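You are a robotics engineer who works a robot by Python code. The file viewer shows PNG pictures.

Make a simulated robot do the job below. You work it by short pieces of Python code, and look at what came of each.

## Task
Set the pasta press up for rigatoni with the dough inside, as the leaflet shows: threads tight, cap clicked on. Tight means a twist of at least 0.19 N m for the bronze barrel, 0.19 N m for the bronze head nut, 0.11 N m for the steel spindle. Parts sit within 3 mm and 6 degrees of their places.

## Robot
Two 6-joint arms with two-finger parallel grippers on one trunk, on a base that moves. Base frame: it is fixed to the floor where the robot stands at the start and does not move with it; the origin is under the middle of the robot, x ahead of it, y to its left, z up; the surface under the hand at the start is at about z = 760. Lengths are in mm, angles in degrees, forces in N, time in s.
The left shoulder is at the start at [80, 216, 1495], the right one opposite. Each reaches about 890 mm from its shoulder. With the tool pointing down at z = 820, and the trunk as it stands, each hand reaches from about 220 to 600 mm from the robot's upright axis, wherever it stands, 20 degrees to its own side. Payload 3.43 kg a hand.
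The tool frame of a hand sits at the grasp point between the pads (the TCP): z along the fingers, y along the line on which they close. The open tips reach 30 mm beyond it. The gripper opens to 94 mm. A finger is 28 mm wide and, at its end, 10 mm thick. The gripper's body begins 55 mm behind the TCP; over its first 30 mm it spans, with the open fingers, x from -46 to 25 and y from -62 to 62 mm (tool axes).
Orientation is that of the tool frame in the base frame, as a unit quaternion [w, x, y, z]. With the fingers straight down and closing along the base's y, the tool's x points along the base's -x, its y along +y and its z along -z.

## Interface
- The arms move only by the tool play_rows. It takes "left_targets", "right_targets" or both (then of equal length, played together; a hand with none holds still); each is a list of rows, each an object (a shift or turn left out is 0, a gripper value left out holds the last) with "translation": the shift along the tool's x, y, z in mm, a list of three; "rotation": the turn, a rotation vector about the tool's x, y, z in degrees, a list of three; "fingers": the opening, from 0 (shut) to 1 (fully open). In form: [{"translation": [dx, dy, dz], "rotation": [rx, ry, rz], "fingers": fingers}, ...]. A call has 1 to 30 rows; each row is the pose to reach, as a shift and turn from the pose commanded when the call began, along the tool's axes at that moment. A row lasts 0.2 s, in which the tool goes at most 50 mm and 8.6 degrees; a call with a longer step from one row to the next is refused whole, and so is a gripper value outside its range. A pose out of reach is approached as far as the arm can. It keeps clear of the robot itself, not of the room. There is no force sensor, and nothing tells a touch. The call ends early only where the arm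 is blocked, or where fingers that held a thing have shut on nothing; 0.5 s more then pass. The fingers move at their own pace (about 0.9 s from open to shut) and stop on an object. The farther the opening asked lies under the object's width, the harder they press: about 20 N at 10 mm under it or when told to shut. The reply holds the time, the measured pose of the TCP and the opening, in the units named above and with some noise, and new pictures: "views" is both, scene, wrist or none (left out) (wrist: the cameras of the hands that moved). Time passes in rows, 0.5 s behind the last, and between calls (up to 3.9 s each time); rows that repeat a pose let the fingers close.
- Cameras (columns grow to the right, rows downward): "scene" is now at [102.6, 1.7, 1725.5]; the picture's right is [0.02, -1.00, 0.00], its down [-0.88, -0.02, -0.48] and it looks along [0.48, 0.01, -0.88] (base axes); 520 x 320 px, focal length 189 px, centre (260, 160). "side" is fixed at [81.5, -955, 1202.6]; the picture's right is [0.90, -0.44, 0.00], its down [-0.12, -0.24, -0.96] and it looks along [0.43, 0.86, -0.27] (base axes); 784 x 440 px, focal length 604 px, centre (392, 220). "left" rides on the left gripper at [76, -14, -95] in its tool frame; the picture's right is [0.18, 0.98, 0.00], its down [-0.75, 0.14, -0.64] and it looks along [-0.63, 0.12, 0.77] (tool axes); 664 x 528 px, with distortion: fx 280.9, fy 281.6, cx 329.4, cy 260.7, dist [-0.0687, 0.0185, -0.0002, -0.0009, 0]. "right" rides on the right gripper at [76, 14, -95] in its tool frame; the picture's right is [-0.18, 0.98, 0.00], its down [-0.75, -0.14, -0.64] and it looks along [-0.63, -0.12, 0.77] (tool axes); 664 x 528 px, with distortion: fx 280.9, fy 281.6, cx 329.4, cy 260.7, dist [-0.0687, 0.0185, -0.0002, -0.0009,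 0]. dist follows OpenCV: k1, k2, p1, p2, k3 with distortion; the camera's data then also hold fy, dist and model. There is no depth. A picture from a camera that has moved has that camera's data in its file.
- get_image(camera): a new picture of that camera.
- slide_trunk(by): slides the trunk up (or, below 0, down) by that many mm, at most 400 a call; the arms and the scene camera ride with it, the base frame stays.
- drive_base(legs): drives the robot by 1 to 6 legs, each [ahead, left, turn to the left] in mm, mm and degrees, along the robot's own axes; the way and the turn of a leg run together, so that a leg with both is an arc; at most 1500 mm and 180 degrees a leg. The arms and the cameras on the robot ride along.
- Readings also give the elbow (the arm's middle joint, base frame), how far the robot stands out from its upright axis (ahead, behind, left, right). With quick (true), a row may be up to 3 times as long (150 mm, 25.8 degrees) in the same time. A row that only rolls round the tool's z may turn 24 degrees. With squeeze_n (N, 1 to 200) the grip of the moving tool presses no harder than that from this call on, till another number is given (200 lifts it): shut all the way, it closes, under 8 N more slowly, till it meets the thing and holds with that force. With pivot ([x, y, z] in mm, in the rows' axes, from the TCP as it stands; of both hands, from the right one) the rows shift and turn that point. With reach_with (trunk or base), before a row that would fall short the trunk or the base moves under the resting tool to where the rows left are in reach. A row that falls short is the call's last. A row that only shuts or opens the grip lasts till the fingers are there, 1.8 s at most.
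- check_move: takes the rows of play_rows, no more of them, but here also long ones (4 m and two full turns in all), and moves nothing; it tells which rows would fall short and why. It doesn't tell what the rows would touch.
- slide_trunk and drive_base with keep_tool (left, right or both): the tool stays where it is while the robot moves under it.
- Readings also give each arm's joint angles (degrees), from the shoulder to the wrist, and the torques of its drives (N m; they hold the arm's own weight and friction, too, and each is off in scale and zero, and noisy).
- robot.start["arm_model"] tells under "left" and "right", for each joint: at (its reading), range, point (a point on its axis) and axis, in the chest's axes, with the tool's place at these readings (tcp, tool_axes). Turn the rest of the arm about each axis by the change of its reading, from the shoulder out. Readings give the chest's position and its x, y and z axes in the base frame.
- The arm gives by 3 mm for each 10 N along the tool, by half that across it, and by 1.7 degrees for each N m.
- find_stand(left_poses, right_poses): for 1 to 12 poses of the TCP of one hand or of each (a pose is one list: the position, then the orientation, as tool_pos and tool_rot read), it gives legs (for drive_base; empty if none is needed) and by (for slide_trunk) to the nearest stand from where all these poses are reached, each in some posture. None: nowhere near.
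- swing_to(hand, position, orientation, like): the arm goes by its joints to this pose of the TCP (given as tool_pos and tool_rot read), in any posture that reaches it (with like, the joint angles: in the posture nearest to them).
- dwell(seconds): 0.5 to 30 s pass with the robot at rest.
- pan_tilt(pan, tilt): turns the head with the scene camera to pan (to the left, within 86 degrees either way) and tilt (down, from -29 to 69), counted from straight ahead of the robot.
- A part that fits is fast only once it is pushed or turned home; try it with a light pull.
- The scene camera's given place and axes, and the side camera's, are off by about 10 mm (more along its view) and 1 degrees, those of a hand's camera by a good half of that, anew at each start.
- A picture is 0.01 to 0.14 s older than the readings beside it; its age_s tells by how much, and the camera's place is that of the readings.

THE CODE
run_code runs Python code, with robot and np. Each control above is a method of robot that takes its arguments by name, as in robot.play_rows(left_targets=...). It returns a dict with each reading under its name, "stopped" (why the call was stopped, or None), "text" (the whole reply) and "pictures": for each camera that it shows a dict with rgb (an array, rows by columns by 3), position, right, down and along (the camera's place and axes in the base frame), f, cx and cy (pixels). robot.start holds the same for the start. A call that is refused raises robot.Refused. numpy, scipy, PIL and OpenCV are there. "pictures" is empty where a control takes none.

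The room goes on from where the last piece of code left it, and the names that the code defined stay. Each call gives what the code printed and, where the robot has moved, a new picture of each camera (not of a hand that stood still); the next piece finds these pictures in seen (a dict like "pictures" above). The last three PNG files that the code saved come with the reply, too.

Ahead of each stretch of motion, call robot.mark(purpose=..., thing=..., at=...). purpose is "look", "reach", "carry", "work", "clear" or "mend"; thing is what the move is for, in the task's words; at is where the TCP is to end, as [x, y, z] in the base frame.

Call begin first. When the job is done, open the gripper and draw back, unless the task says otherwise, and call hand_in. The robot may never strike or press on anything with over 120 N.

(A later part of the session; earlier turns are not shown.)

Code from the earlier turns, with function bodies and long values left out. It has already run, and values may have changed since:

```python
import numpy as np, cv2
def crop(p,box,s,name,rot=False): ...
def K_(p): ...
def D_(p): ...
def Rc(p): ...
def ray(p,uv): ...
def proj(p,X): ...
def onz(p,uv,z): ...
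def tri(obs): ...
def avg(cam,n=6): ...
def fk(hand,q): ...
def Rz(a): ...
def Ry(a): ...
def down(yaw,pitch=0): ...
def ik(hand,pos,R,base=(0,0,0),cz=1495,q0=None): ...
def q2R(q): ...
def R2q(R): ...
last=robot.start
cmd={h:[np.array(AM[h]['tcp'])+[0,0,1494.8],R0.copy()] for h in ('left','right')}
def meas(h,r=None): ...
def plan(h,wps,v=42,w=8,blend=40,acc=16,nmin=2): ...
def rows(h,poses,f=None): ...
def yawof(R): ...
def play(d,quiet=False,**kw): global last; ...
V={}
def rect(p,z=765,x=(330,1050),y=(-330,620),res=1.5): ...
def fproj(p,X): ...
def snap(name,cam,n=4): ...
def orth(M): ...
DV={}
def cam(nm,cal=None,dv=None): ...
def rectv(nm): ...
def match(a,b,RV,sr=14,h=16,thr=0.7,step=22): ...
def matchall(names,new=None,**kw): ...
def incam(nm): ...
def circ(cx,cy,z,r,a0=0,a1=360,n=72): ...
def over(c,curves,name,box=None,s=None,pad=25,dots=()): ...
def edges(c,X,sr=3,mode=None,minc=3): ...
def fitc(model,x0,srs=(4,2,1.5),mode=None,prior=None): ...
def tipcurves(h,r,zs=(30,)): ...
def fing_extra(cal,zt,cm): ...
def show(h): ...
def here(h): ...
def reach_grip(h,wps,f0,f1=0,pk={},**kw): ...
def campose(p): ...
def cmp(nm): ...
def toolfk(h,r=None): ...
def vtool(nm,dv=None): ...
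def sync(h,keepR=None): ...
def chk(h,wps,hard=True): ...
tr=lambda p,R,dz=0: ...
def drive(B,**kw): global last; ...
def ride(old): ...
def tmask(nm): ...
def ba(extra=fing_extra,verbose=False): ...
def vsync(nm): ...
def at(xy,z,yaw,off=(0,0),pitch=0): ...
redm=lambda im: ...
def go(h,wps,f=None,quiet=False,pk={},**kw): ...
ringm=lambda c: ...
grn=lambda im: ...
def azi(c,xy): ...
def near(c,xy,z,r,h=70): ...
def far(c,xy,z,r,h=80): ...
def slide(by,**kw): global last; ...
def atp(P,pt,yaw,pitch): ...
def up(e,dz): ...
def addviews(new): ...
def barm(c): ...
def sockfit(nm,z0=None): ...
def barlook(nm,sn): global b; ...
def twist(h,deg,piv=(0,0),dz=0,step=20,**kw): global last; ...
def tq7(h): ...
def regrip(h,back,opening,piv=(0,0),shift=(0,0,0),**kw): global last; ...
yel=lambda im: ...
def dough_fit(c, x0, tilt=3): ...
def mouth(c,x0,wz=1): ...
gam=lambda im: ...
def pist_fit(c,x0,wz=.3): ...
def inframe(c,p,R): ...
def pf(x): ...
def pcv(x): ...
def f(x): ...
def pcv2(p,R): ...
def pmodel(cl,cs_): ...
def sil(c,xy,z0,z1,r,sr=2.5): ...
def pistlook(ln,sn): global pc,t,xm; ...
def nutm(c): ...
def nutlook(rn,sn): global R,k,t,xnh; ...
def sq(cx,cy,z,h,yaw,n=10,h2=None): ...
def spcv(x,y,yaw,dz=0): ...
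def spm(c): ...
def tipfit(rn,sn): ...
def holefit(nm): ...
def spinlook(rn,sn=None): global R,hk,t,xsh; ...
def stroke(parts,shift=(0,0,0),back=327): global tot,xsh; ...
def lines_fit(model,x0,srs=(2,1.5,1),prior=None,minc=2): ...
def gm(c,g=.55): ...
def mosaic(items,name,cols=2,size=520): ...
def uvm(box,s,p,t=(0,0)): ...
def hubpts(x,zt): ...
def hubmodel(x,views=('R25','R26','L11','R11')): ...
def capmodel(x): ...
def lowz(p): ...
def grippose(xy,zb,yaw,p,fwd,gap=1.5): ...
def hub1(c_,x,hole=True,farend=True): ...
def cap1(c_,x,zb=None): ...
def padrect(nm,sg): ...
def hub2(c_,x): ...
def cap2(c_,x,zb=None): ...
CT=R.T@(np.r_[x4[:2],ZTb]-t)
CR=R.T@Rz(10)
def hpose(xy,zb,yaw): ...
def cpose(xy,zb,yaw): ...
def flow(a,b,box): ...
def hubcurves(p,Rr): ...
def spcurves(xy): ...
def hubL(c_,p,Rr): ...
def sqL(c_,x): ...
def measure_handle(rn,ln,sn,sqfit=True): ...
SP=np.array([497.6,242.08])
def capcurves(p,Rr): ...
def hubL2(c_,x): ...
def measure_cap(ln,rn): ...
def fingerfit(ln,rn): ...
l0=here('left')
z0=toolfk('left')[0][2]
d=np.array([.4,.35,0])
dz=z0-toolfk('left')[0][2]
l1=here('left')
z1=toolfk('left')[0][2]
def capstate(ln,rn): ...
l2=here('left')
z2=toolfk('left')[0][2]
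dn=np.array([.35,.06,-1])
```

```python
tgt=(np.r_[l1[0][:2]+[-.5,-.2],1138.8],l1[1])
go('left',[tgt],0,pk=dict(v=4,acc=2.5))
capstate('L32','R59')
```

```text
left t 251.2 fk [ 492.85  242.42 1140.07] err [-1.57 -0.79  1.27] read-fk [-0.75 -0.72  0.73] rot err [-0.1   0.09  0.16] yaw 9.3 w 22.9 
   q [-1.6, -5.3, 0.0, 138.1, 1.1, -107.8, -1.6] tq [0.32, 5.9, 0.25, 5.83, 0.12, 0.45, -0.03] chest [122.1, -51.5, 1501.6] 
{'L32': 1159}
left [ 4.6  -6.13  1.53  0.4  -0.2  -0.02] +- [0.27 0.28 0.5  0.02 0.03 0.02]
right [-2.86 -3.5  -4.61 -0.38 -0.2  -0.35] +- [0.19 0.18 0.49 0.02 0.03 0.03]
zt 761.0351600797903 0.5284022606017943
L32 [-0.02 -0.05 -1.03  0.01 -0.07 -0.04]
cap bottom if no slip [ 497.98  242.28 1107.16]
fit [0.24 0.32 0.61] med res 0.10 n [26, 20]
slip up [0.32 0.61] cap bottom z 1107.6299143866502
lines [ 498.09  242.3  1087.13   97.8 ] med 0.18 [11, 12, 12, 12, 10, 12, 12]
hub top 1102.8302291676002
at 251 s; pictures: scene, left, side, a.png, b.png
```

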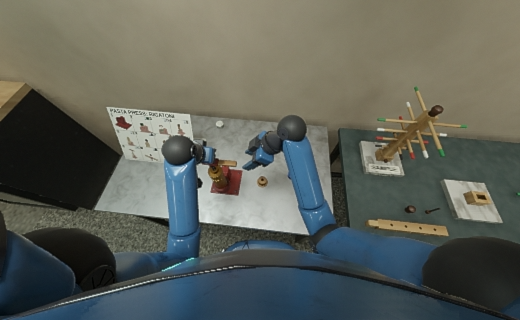

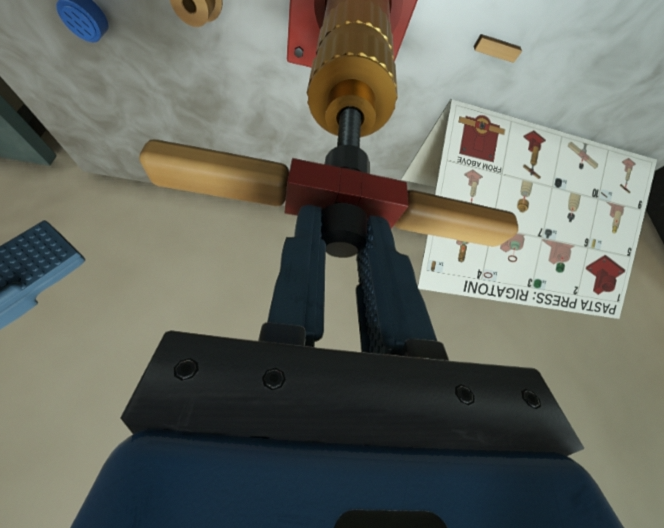

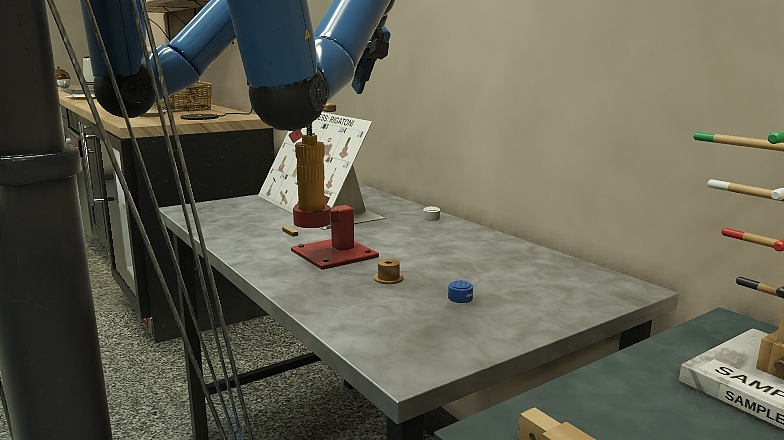

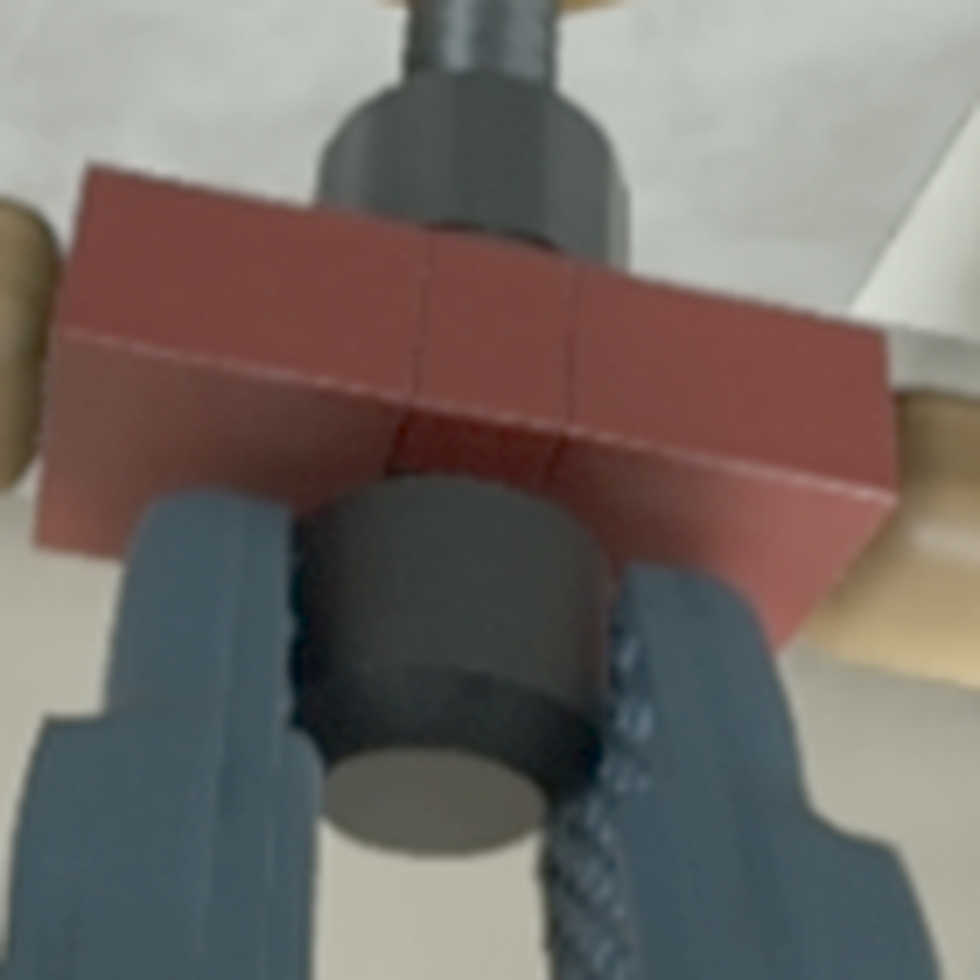

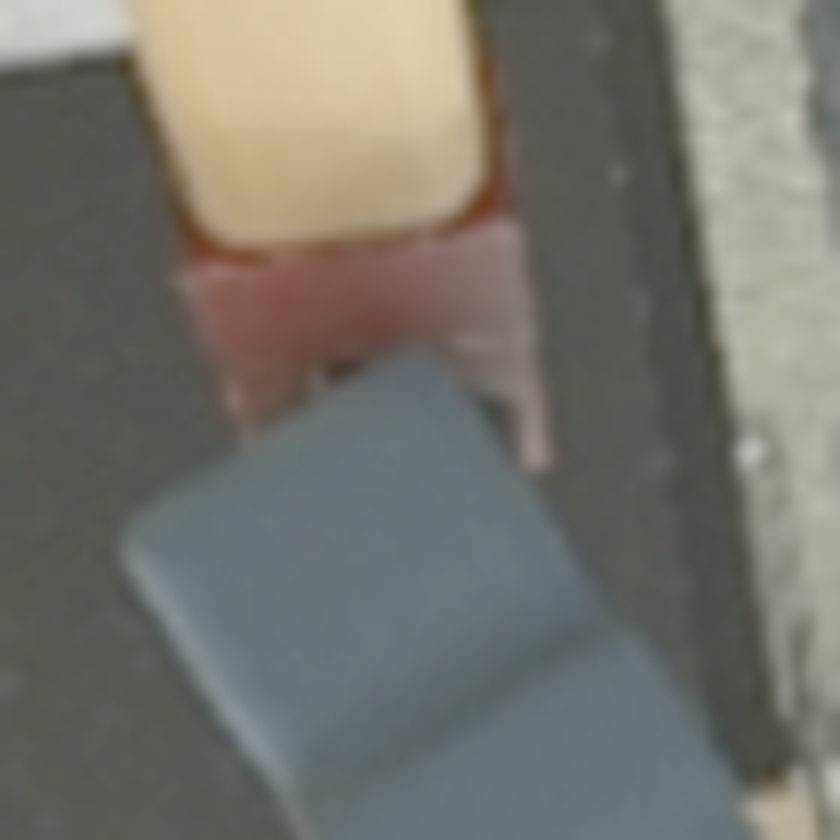

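```python
robot.mark(purpose='mend',thing='cap',at=[float(a) for a in cpose(SP,1116,9)[0]])
l3=here('left')
p1=plan('left',[up(l3,22)],v=9,acc=5); chk('left',p1)
keep=here('left'); cmd['left']=list(p1[-1]); p2=plan('left',[(np.r_[l1[0][:2],l3[0][2]+8.5],l3[1])],v=6,acc=4); cmd['left']=list(keep)
play({'left':(p1+[p1[-1]]+p2,0)})
capstate('L33','R60')
cl=gm(cam('L33')); print('pin',sil(cl,SP,1103.5,1105,3.1))
```

```text
left t 253.6 fk [ 492.2   242.39 1147.99] err [-2.72 -1.01  0.69] read-fk [-0.6   0.71  0.81] rot err [-0.09  0.2   0.14] yaw 9.3 w 22.9 
   q [-1.6, -4.4, 0.0, 139.0, 1.1, -109.7, -1.6] tq [0.63, 5.5, 0.43, 5.6, 0.17, 0.58, -0.09] chest [122.1, -51.4, 1501.6] 
{'L33': 1183}
left [ 4.57 -6.12  1.53  0.4  -0.21 -0.03] +- [0.27 0.27 0.5  0.02 0.03 0.02]
right [-2.86 -3.5  -4.61 -0.38 -0.2  -0.35] +- [0.19 0.18 0.49 0.02 0.03 0.03]
zt 761.0442008645882 0.5275380482337901
L33 [ 0.17  0.03  0.26  0.04 -0.07  0.02]
cap bottom if no slip [ 497.81  242.55 1116.23]
fit [0.32 0.62 0.63] med res 0.10 n [24, 20]
slip up [0.62 0.63] cap bottom z 1116.8562621661683
lines [ 498.28  242.27 1086.85   97.74] med 0.16 [11, 12, 12, 12, 6, 11, 12]
hub top 1102.546879393965
pin [-0.09  3.3 ]
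at 254 s; pictures: scene, left, side, a.png, b.png
```

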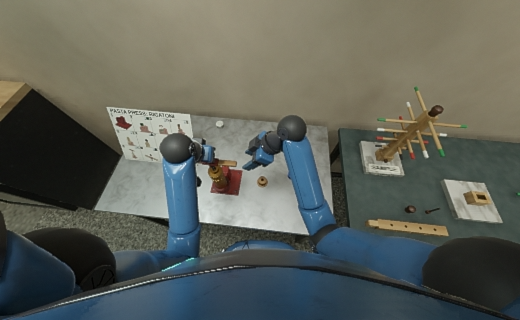

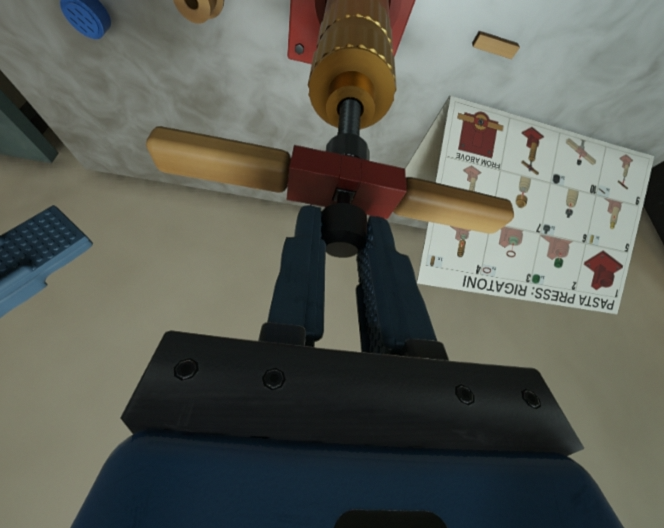

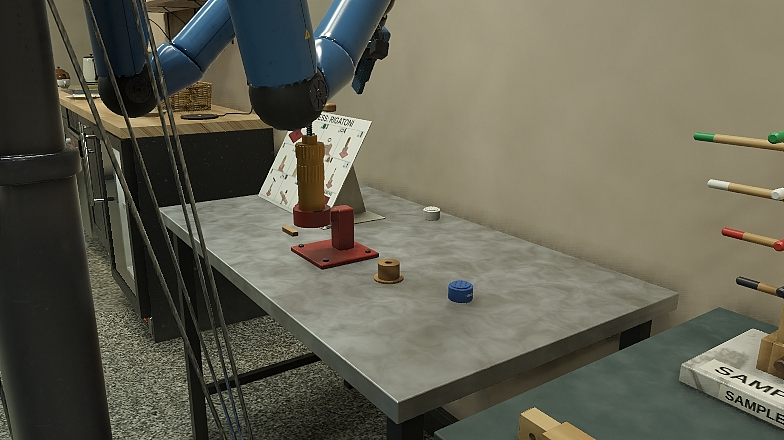

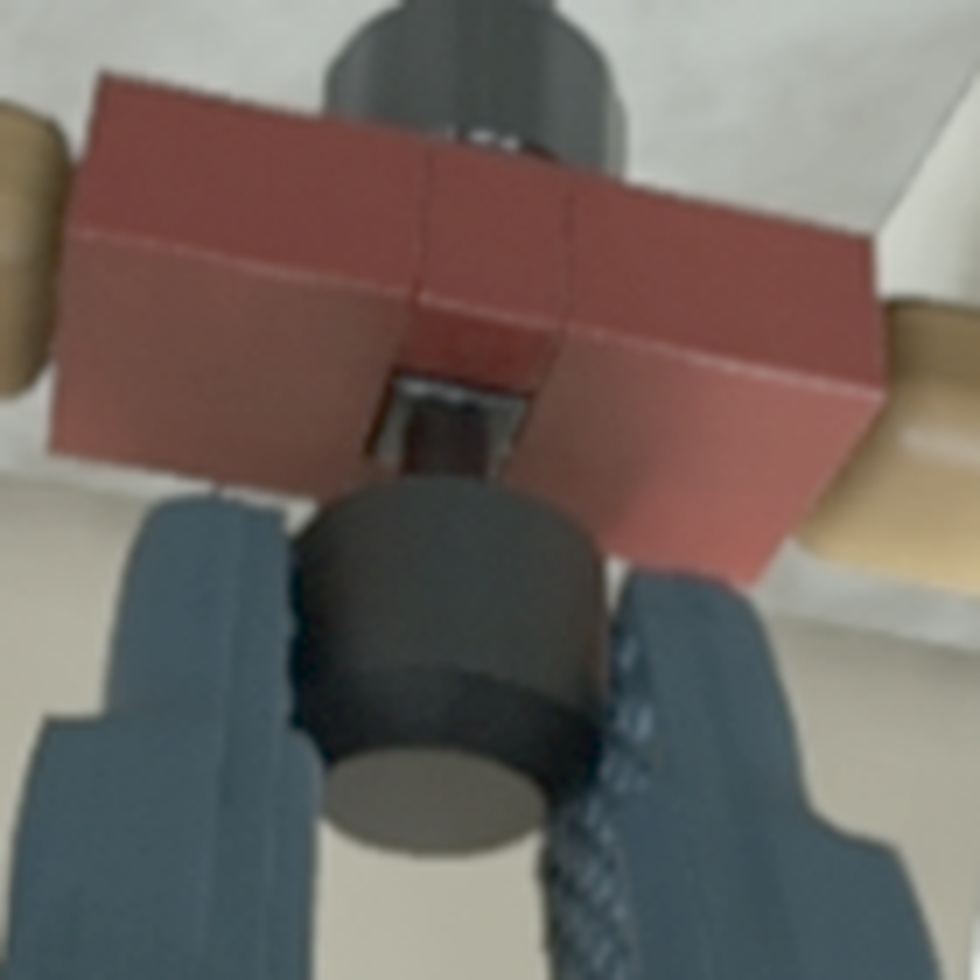

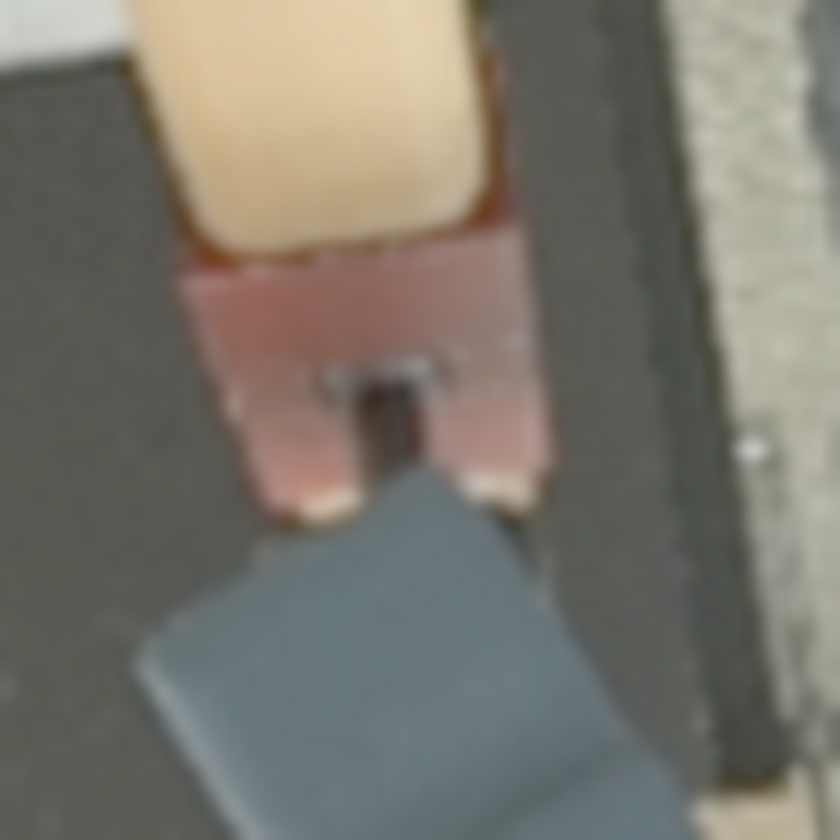

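```python
robot.mark(purpose='work',thing='cap',at=[float(a) for a in cpose(SP,1103,9)[0]])
l4=here('left'); z0=toolfk('left')[0][2]; d=np.array([.2,-.6,0])
play({'left':([(l4[0]+d+[0,0,-z],l4[1]) for z in (1.5,3,5,7)],0)})
dz=z0-toolfk('left')[0][2]; print('went down',dz)
if dz>5.8:
    play({'left':([(l4[0]+d+[0,0,-z],l4[1]) for z in (9.5,12,14,15.5)],0)})
    print('went down',z0-toolfk('left')[0][2])
capstate('L34','R61')
```

```text
left t 254.8 fk [ 492.7   241.27 1140.46] err [-2.42 -1.54  0.16] read-fk [-0.9   0.53 -0.06] rot err [-0.14  0.09  0.06] yaw 9.2 w 22.9 
   q [-1.8, -5.3, 0.0, 138.2, 1.1, -107.9, -1.5] tq [0.71, 5.53, 0.3, 5.72, 0.13, 0.58, -0.08] chest [122.1, -51.4, 1501.6] 
went down 7.532576607676219
left t 255.9 fk [ 493.42  242.39 1136.24] err [-1.7  -0.42  4.44] read-fk [-1.52 -1.19  1.26] rot err [ 0.11 -0.31  0.27] yaw 9.4 w 22.9 
   q [-1.9, -6.0, 0.0, 137.8, 0.8, -106.4, -1.4] tq [-0.75, 2.35, 0.52, 3.12, 0.64, -0.27, 0.02] chest [122.2, -50.9, 1501.4] 
went down 11.752049147451089
{'L34': 1488}
left [ 4.58 -6.14  1.51  0.4  -0.21 -0.03] +- [0.27 0.27 0.5  0.02 0.03 0.02]
right [-2.86 -3.5  -4.63 -0.38 -0.2  -0.35] +- [0.19 0.18 0.49 0.02 0.03 0.03]
zt 761.0627498911201 0.5266520864867447
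L34 [ 0.18 -0.05 -0.1  -0.09  0.04 -0.01]
cap bottom if no slip [ 498.24  241.72 1104.52]
fit [0.26 0.44 0.63] med res 0.11 n [24, 20]
slip up [0.44 0.63] cap bottom z 1105.0574281684155
lines [ 498.05  241.98 1087.24   97.68] med 0.20 [11, 12, 12, 12, 10, 12, 12]
hub top 1102.9409834168891
at 256 s; pictures: scene, left, side, a.png, b.png
```

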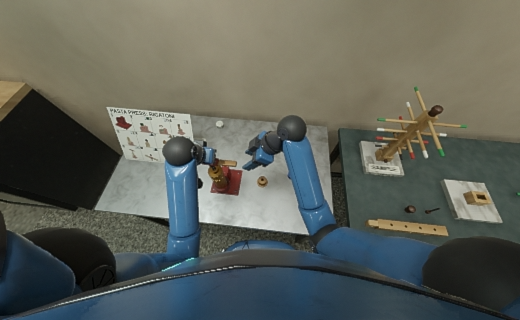

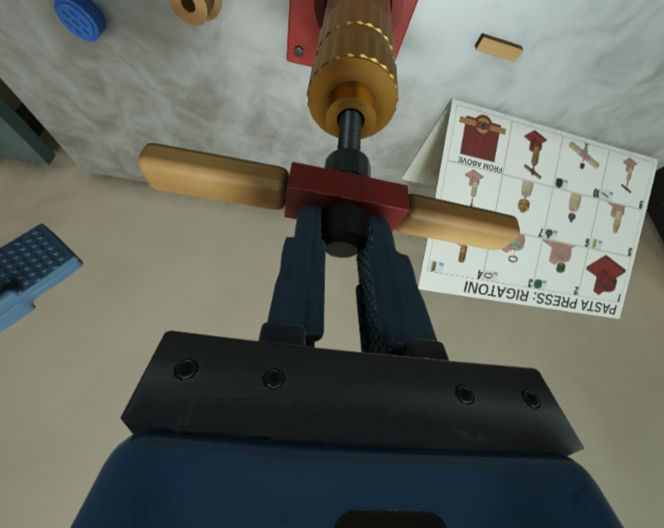

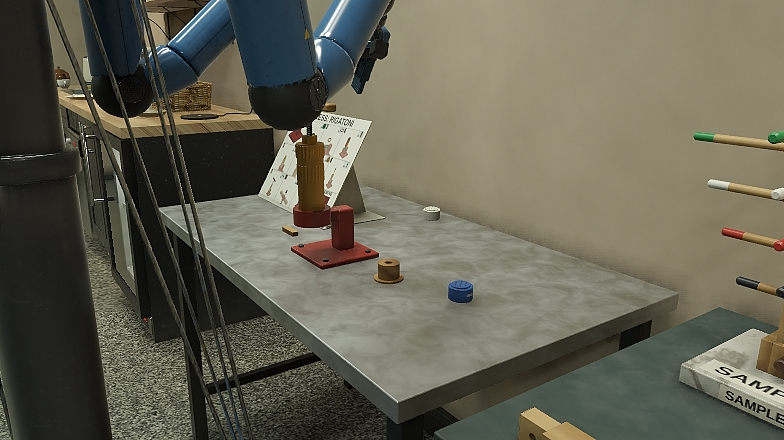

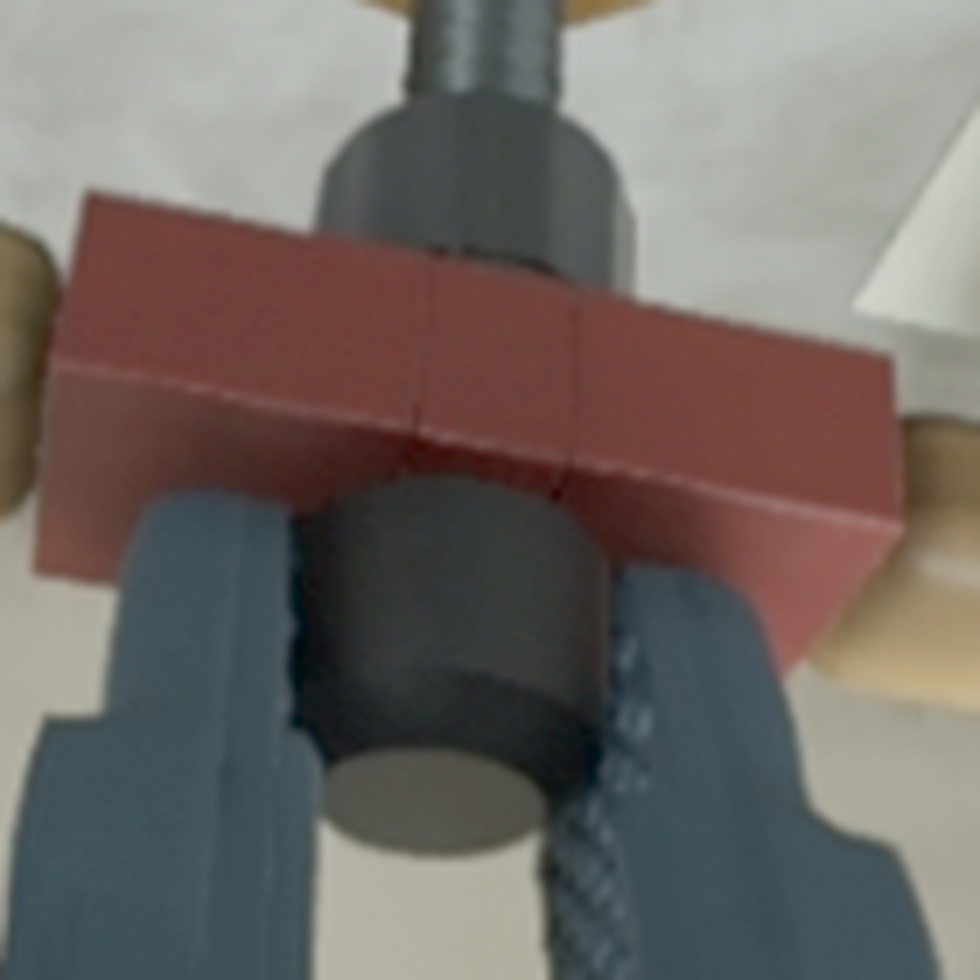

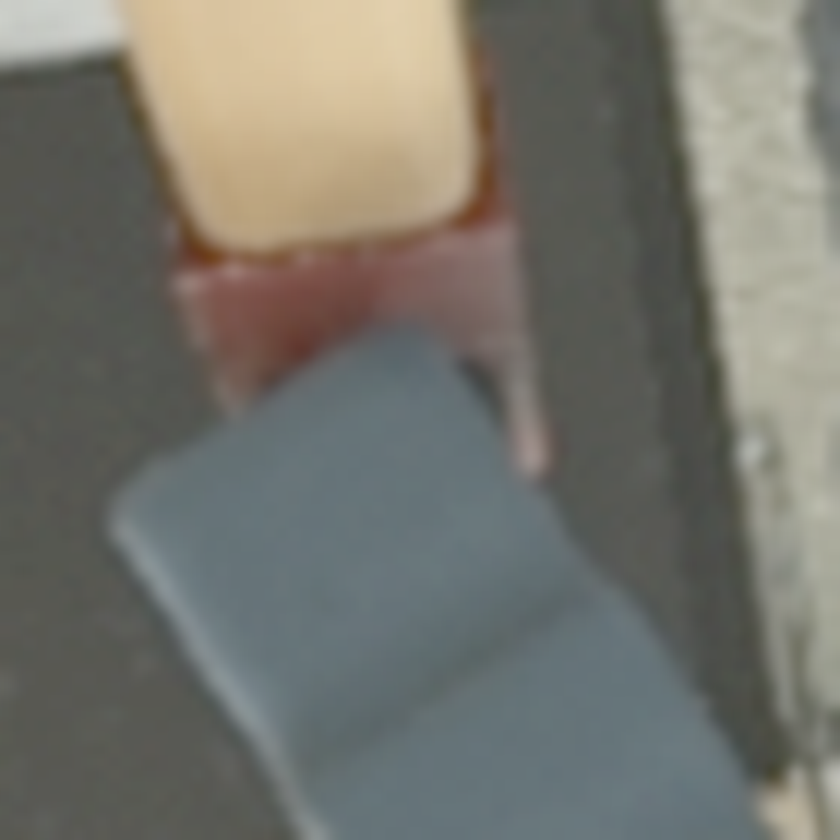

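```python
l5=here('left'); fw=np.array([np.cos(np.radians(9)),np.sin(np.radians(9)),0])
neutral=(np.r_[l5[0][:2],1137.0],l5[1]); top=(np.r_[l5[0][:2],1161.0]+fw*5,l5[1])
chk('left',[neutral,top])
keep=here('left'); cmd['left']=list(neutral); pu=plan('left',[top],v=12,acc=7); cmd['left']=list(keep)
robot.mark(purpose='work',thing='cap',at=[float(a) for a in top[0]-[0,0,7]])
ps=[up(l5,3),neutral,neutral]+pu+[top]
play({'left':(ps,[0,0,34]+[34]*len(pu)+[0])})
def capz(ln,rn):
    snap(rn,'right'); snap(ln,'left'); addviews([ln]); t,R=vtool(ln); print('TCP',t,'corner',t+R@[14,0,30])
    cl=gm(cam(ln)); xh=lines_fit(lambda x:hubL2(cl,x)[:7],[*SP,1087,97.7]); print('hub top',xh[2]+15.7)
    s=fitc(lambda x:[near(cl,[497.9,x[0]],x[1],11.91,75),near(cl,[497.9,x[0]],x[2]+14.8,11.91,60)],[242.1,1104.5,1104.5],srs=(4,2,1))
    print('cap bottom',s[1:])
    over(cl,capcurves(np.array([497.9,s[0],s[1]]),np.eye(3)),'a.png',box=(285,115,415,245)); crop(gm(V[rn],.45),(320,215,390,285),12,'b.png')
capz('L35','R62')
```

```text
left t 258.8 fk [ 497.72  241.61 1160.44] err [-2.34 -1.98 -0.56] read-fk [0.88 0.49 1.56] rot err [0.04 0.13 0.19] yaw 9.3 w 0.1 
   q [-2.0, -2.0, 0.0, 139.5, 0.8, -112.5, -1.3] tq [0.39, 6.25, 0.26, 5.5, 0.14, 0.49, -0.06] chest [122.2, -51.9, 1500.7] 
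{'L35': 1105}
left [ 4.58 -6.13  1.48  0.4  -0.2  -0.03] +- [0.26 0.27 0.5  0.02 0.03 0.02]
right [-2.86 -3.5  -4.64 -0.38 -0.2  -0.35] +- [0.19 0.18 0.49 0.02 0.03 0.03]
zt 761.0793278475049 0.5259512307021638
L35 [-0.72 -0.01  0.18  0.03 -0.05  0.03]
TCP [ 497.62  241.87 1161.57] corner [ 497.68  241.9  1128.47]
lines [ 497.89  242.13 1086.71   97.69] med 0.14 [11, 12, 12, 12, 6, 12, 12]
hub top 1102.4054817967624
fit [ 242.36 1103.36 1103.38] med res 0.12 n [29, 23]
cap bottom [1103.36 1103.38]
a.png box (285, 115, 415, 245) scale 7
at 259 s; pictures: scene, left, side, a.png, b.png
```

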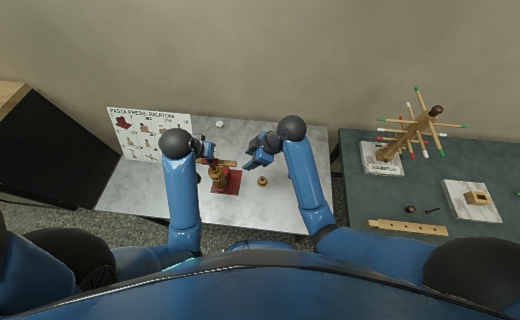

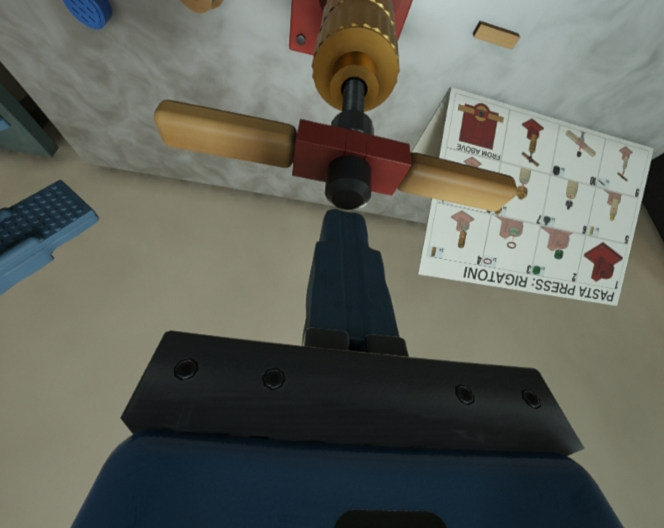

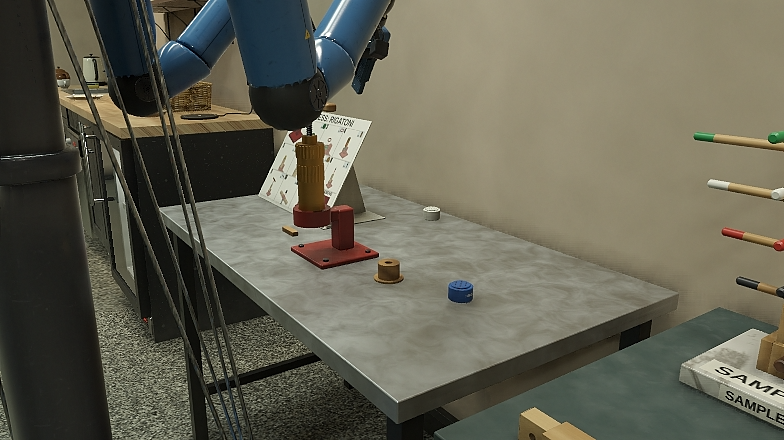

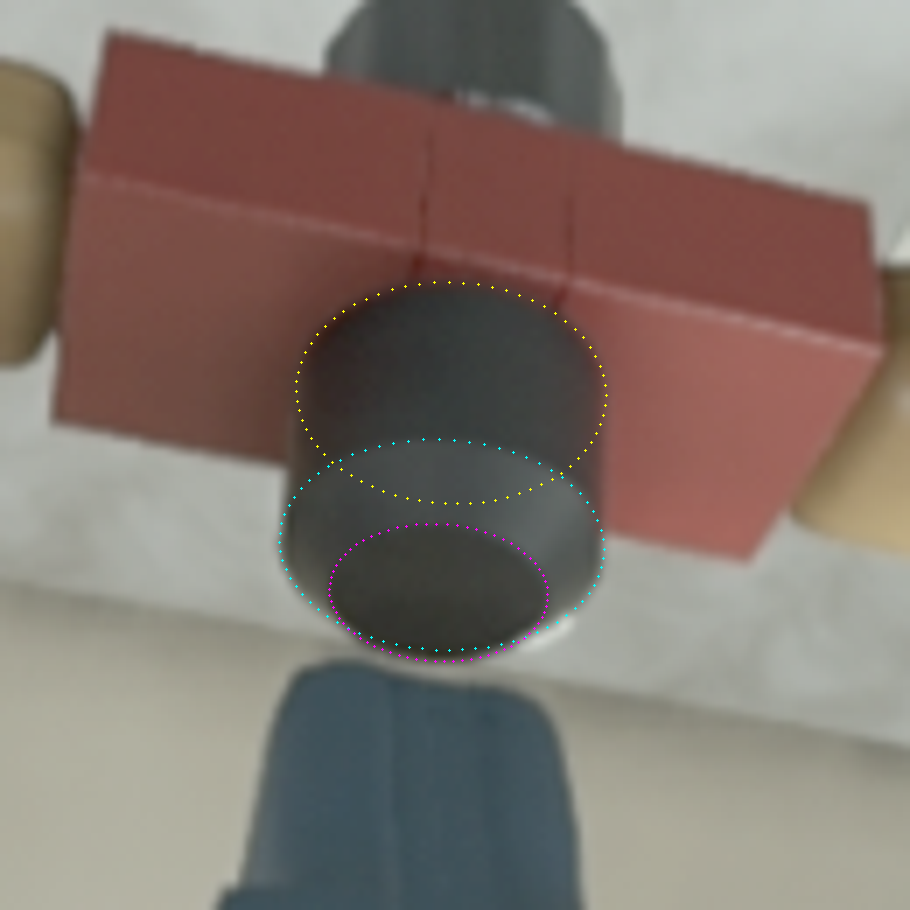

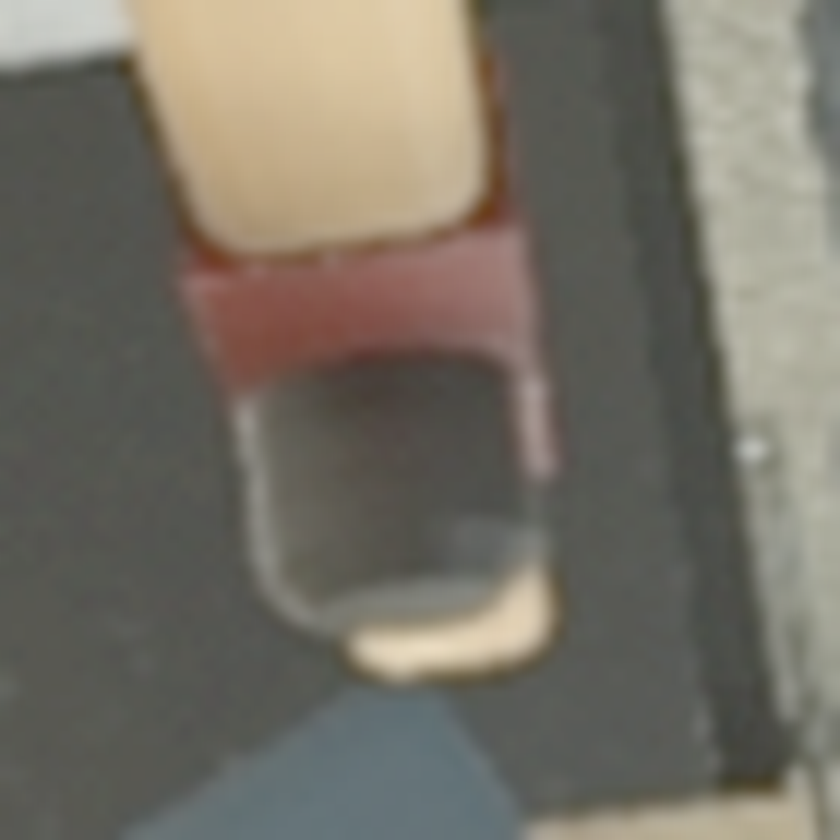

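```python
l6=here('left'); dn=np.array([.25,.04,-1])
ps=[up(l6,-3.5),up(l6,-7)]+[(l6[0]+[0,0,-7]+dn*z,l6[1]) for z in (3.5,7,10.5,13.5,15.5,15.5)]
play({'left':(ps,0)})
capz('L36','R63')
```

```text
left t 260.5 fk [ 497.39  242.03 1153.66] err [-6.55 -2.18 15.16] read-fk [ 0.61 -1.13  2.14] rot err [ 0.48 -1.02  0.29] yaw 9.4 w 0.1 
   q [-2.0, -3.2, 0.0, 138.4, 0.6, -109.2, -1.4] tq [-0.42, -4.78, 0.28, -6.43, 0.52, -2.3, -0.02] chest [117.1, -53.5, 1500.9] 
{'L36': 1291}
left [ 4.58 -6.13  1.45  0.4  -0.21 -0.03] +- [0.26 0.27 0.49 0.02 0.03 0.02]
right [-2.87 -3.5  -4.65 -0.38 -0.2  -0.35] +- [0.19 0.18 0.49 0.02 0.03 0.03]
zt 761.1028600745559 0.5251422447728882
L36 [-0.36 -0.08  0.2   0.03 -0.01 -0.02]
TCP [ 497.52  241.49 1154.87] corner [ 498.23  241.77 1121.77]
lines [ 498.14  241.95 1086.63   97.64] med 0.17 [11, 12, 12, 12, 6, 12, 12]
hub top 1102.3314477574845
fit [ 242.09 1103.5  1103.67] med res 0.11 n [30, 19]
cap bottom [1103.5  1103.67]
a.png box (285, 115, 415, 245) scale 7
at 261 s; pictures: scene, right, left, side, a.png, b.png
```

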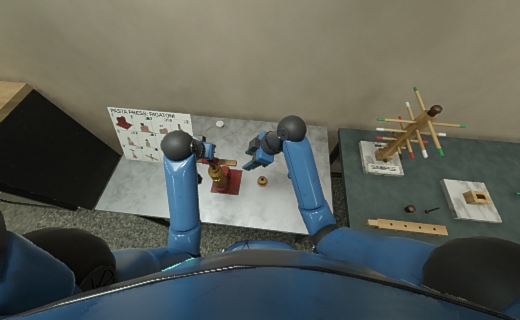

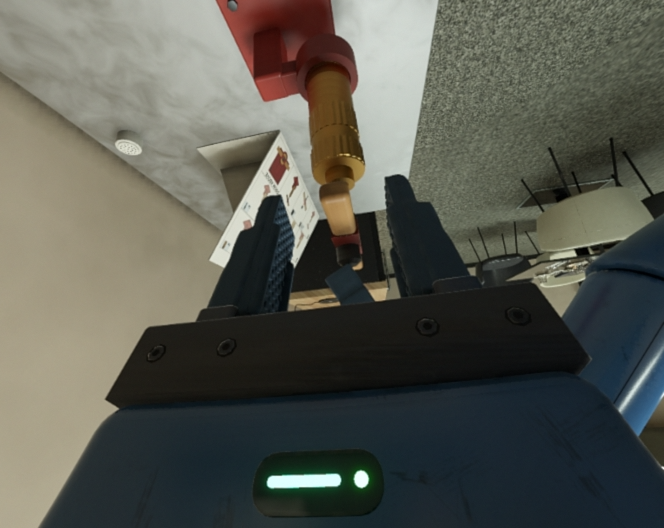

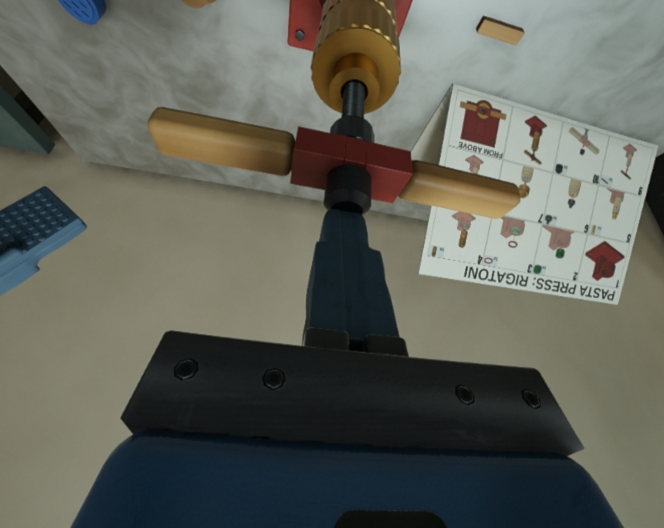

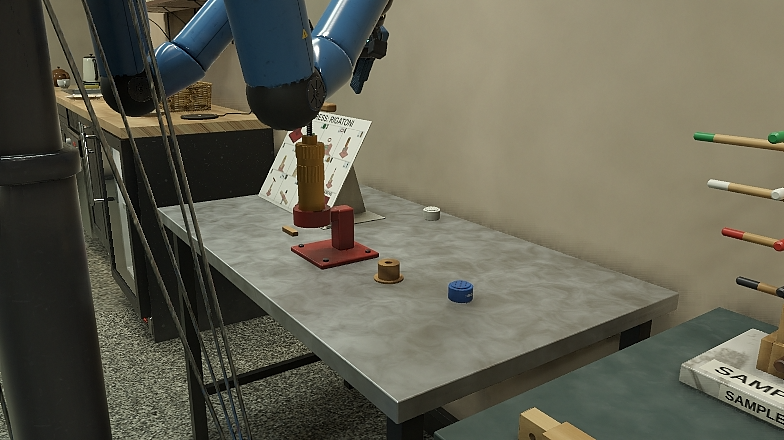

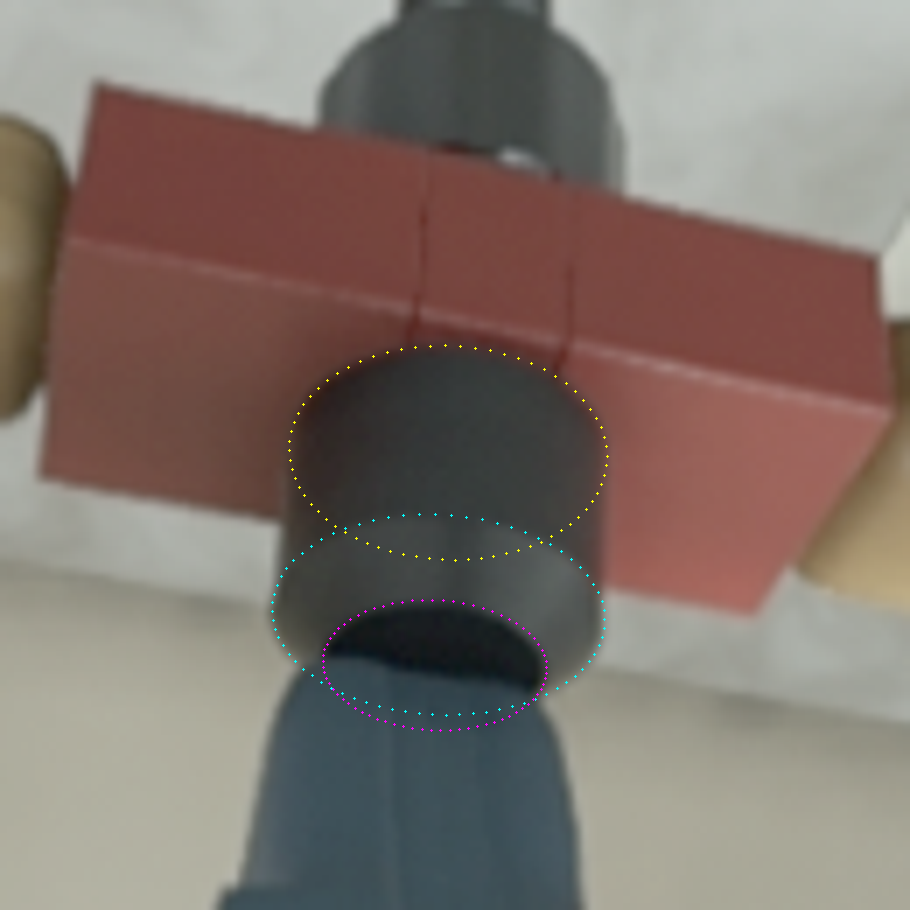

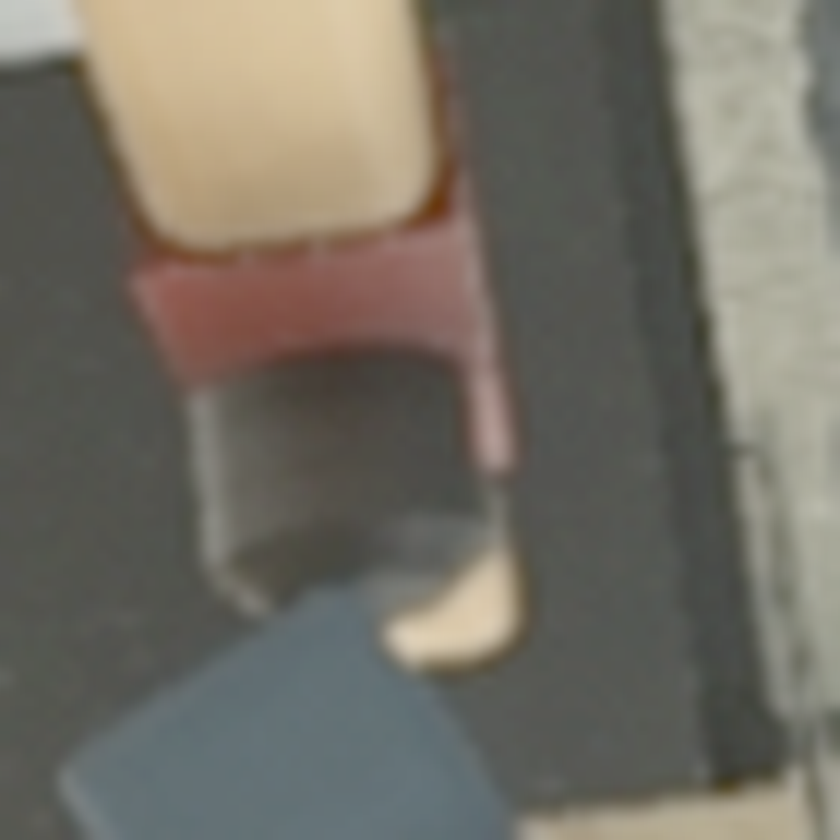

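```python
g=(np.r_[l5[0][:2]+[0,.6],1138.5],l5[1])
ps=[(l6[0]+[0,0,-7]+dn*z,l6[1]) for z in (12,6)]+[up(l6,-6),up(l6,-2)]; fs=[0]*4
o=(np.r_[g[0][:2],1159.],g[1]); ps+=[o,o,o]; fs+=[36]*3
keep=here('left'); cmd['left']=list(o); pd=plan('left',[g],v=10,acc=5); cmd['left']=list(keep)
ps+=pd+[g]; fs+=[36]*len(pd)+[0]
robot.mark(purpose='work',thing='cap',at=[float(a) for a in g[0]])
play({'left':(ps,fs)},squeeze_n=7)
capz('L37','R64')
z0=toolfk('left')[0][2]
play({'left':([up(g,1),up(g,2)],0)}); print('rose',toolfk('left')[0][2]-z0)
capz('L38','R65')
```

```text
left t 264.6 fk [ 492.74  240.82 1139.23] err [-2.39 -2.59  0.73] read-fk [ 0.86  0.88 -0.13] rot err [-0.21  0.07  0.19] yaw 9.3 w 23.4 
   q [-1.6, -5.4, 0.0, 138.0, 1.2, -107.6, -1.5] tq [0.11, 5.99, 0.38, 5.47, 0.05, 0.46, 0.02] chest [121.9, -52.8, 1501.6] 
{'L37': 1748}
left [ 4.58 -6.09  1.43  0.4  -0.21 -0.03] +- [0.26 0.26 0.49 0.02 0.03 0.02]
right [-2.86 -3.5  -4.67 -0.38 -0.2  -0.35] +- [0.19 0.18 0.48 0.02 0.03 0.03]
zt 761.1239440422441 0.5245653179375561
L37 [-0.17  0.58 -0.07 -0.03 -0.05 -0.03]
TCP [ 493.1   242.01 1139.54] corner [ 493.12  241.85 1106.43]
lines [ 498.16  242.38 1087.23   97.8 ] med 0.19 [11, 12, 12, 12, 10, 12, 11]
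hub top 1102.9319997548696
fit [ 242.52 1103.88 1104.16] med res 0.19 n [29, 24]
cap bottom [1103.88 1104.16]
a.png box (285, 115, 415, 245) scale 7
left t 265.1 fk [ 492.67  241.13 1138.98] err [-2.45 -2.28 -1.52] read-fk [1.03 0.57 0.22] rot err [-0.26  0.29  0.19] yaw 9.3 w 23.4 
   q [-1.6, -5.3, 0.0, 138.0, 1.2, -107.9, -1.5] tq [0.33, 8.08, 0.36, 7.56, 0.09, 1.0, -0.05] chest [122.3, -52.4, 1501.4] 
rose -0.2558021762242788
{'L38': 1900}
left [ 4.57 -6.08  1.43  0.39 -0.21 -0.03] +- [0.26 0.26 0.49 0.02 0.03 0.02]
right [-2.86 -3.51 -4.69 -0.38 -0.2  -0.35] +- [0.19 0.18 0.48 0.02 0.03 0.03]
zt 761.1500223063699 0.5240460836306244
L38 [ 0.19  0.21  0.39  0.03 -0.1  -0.03]
TCP [ 493.22  242.   1139.56] corner [ 493.2   241.84 1106.45]
lines [ 498.25  242.38 1087.28   97.77] med 0.19 [11, 12, 12, 12, 10, 11, 11]
hub top 1102.982118612895
fit [ 242.51 1104.04 1104.34] med res 0.15 n [30, 24]
cap bottom [1104.04 1104.34]
a.png box (285, 115, 415, 245) scale 7
at 265 s; pictures: scene, right, left, side, a.png, b.png
```

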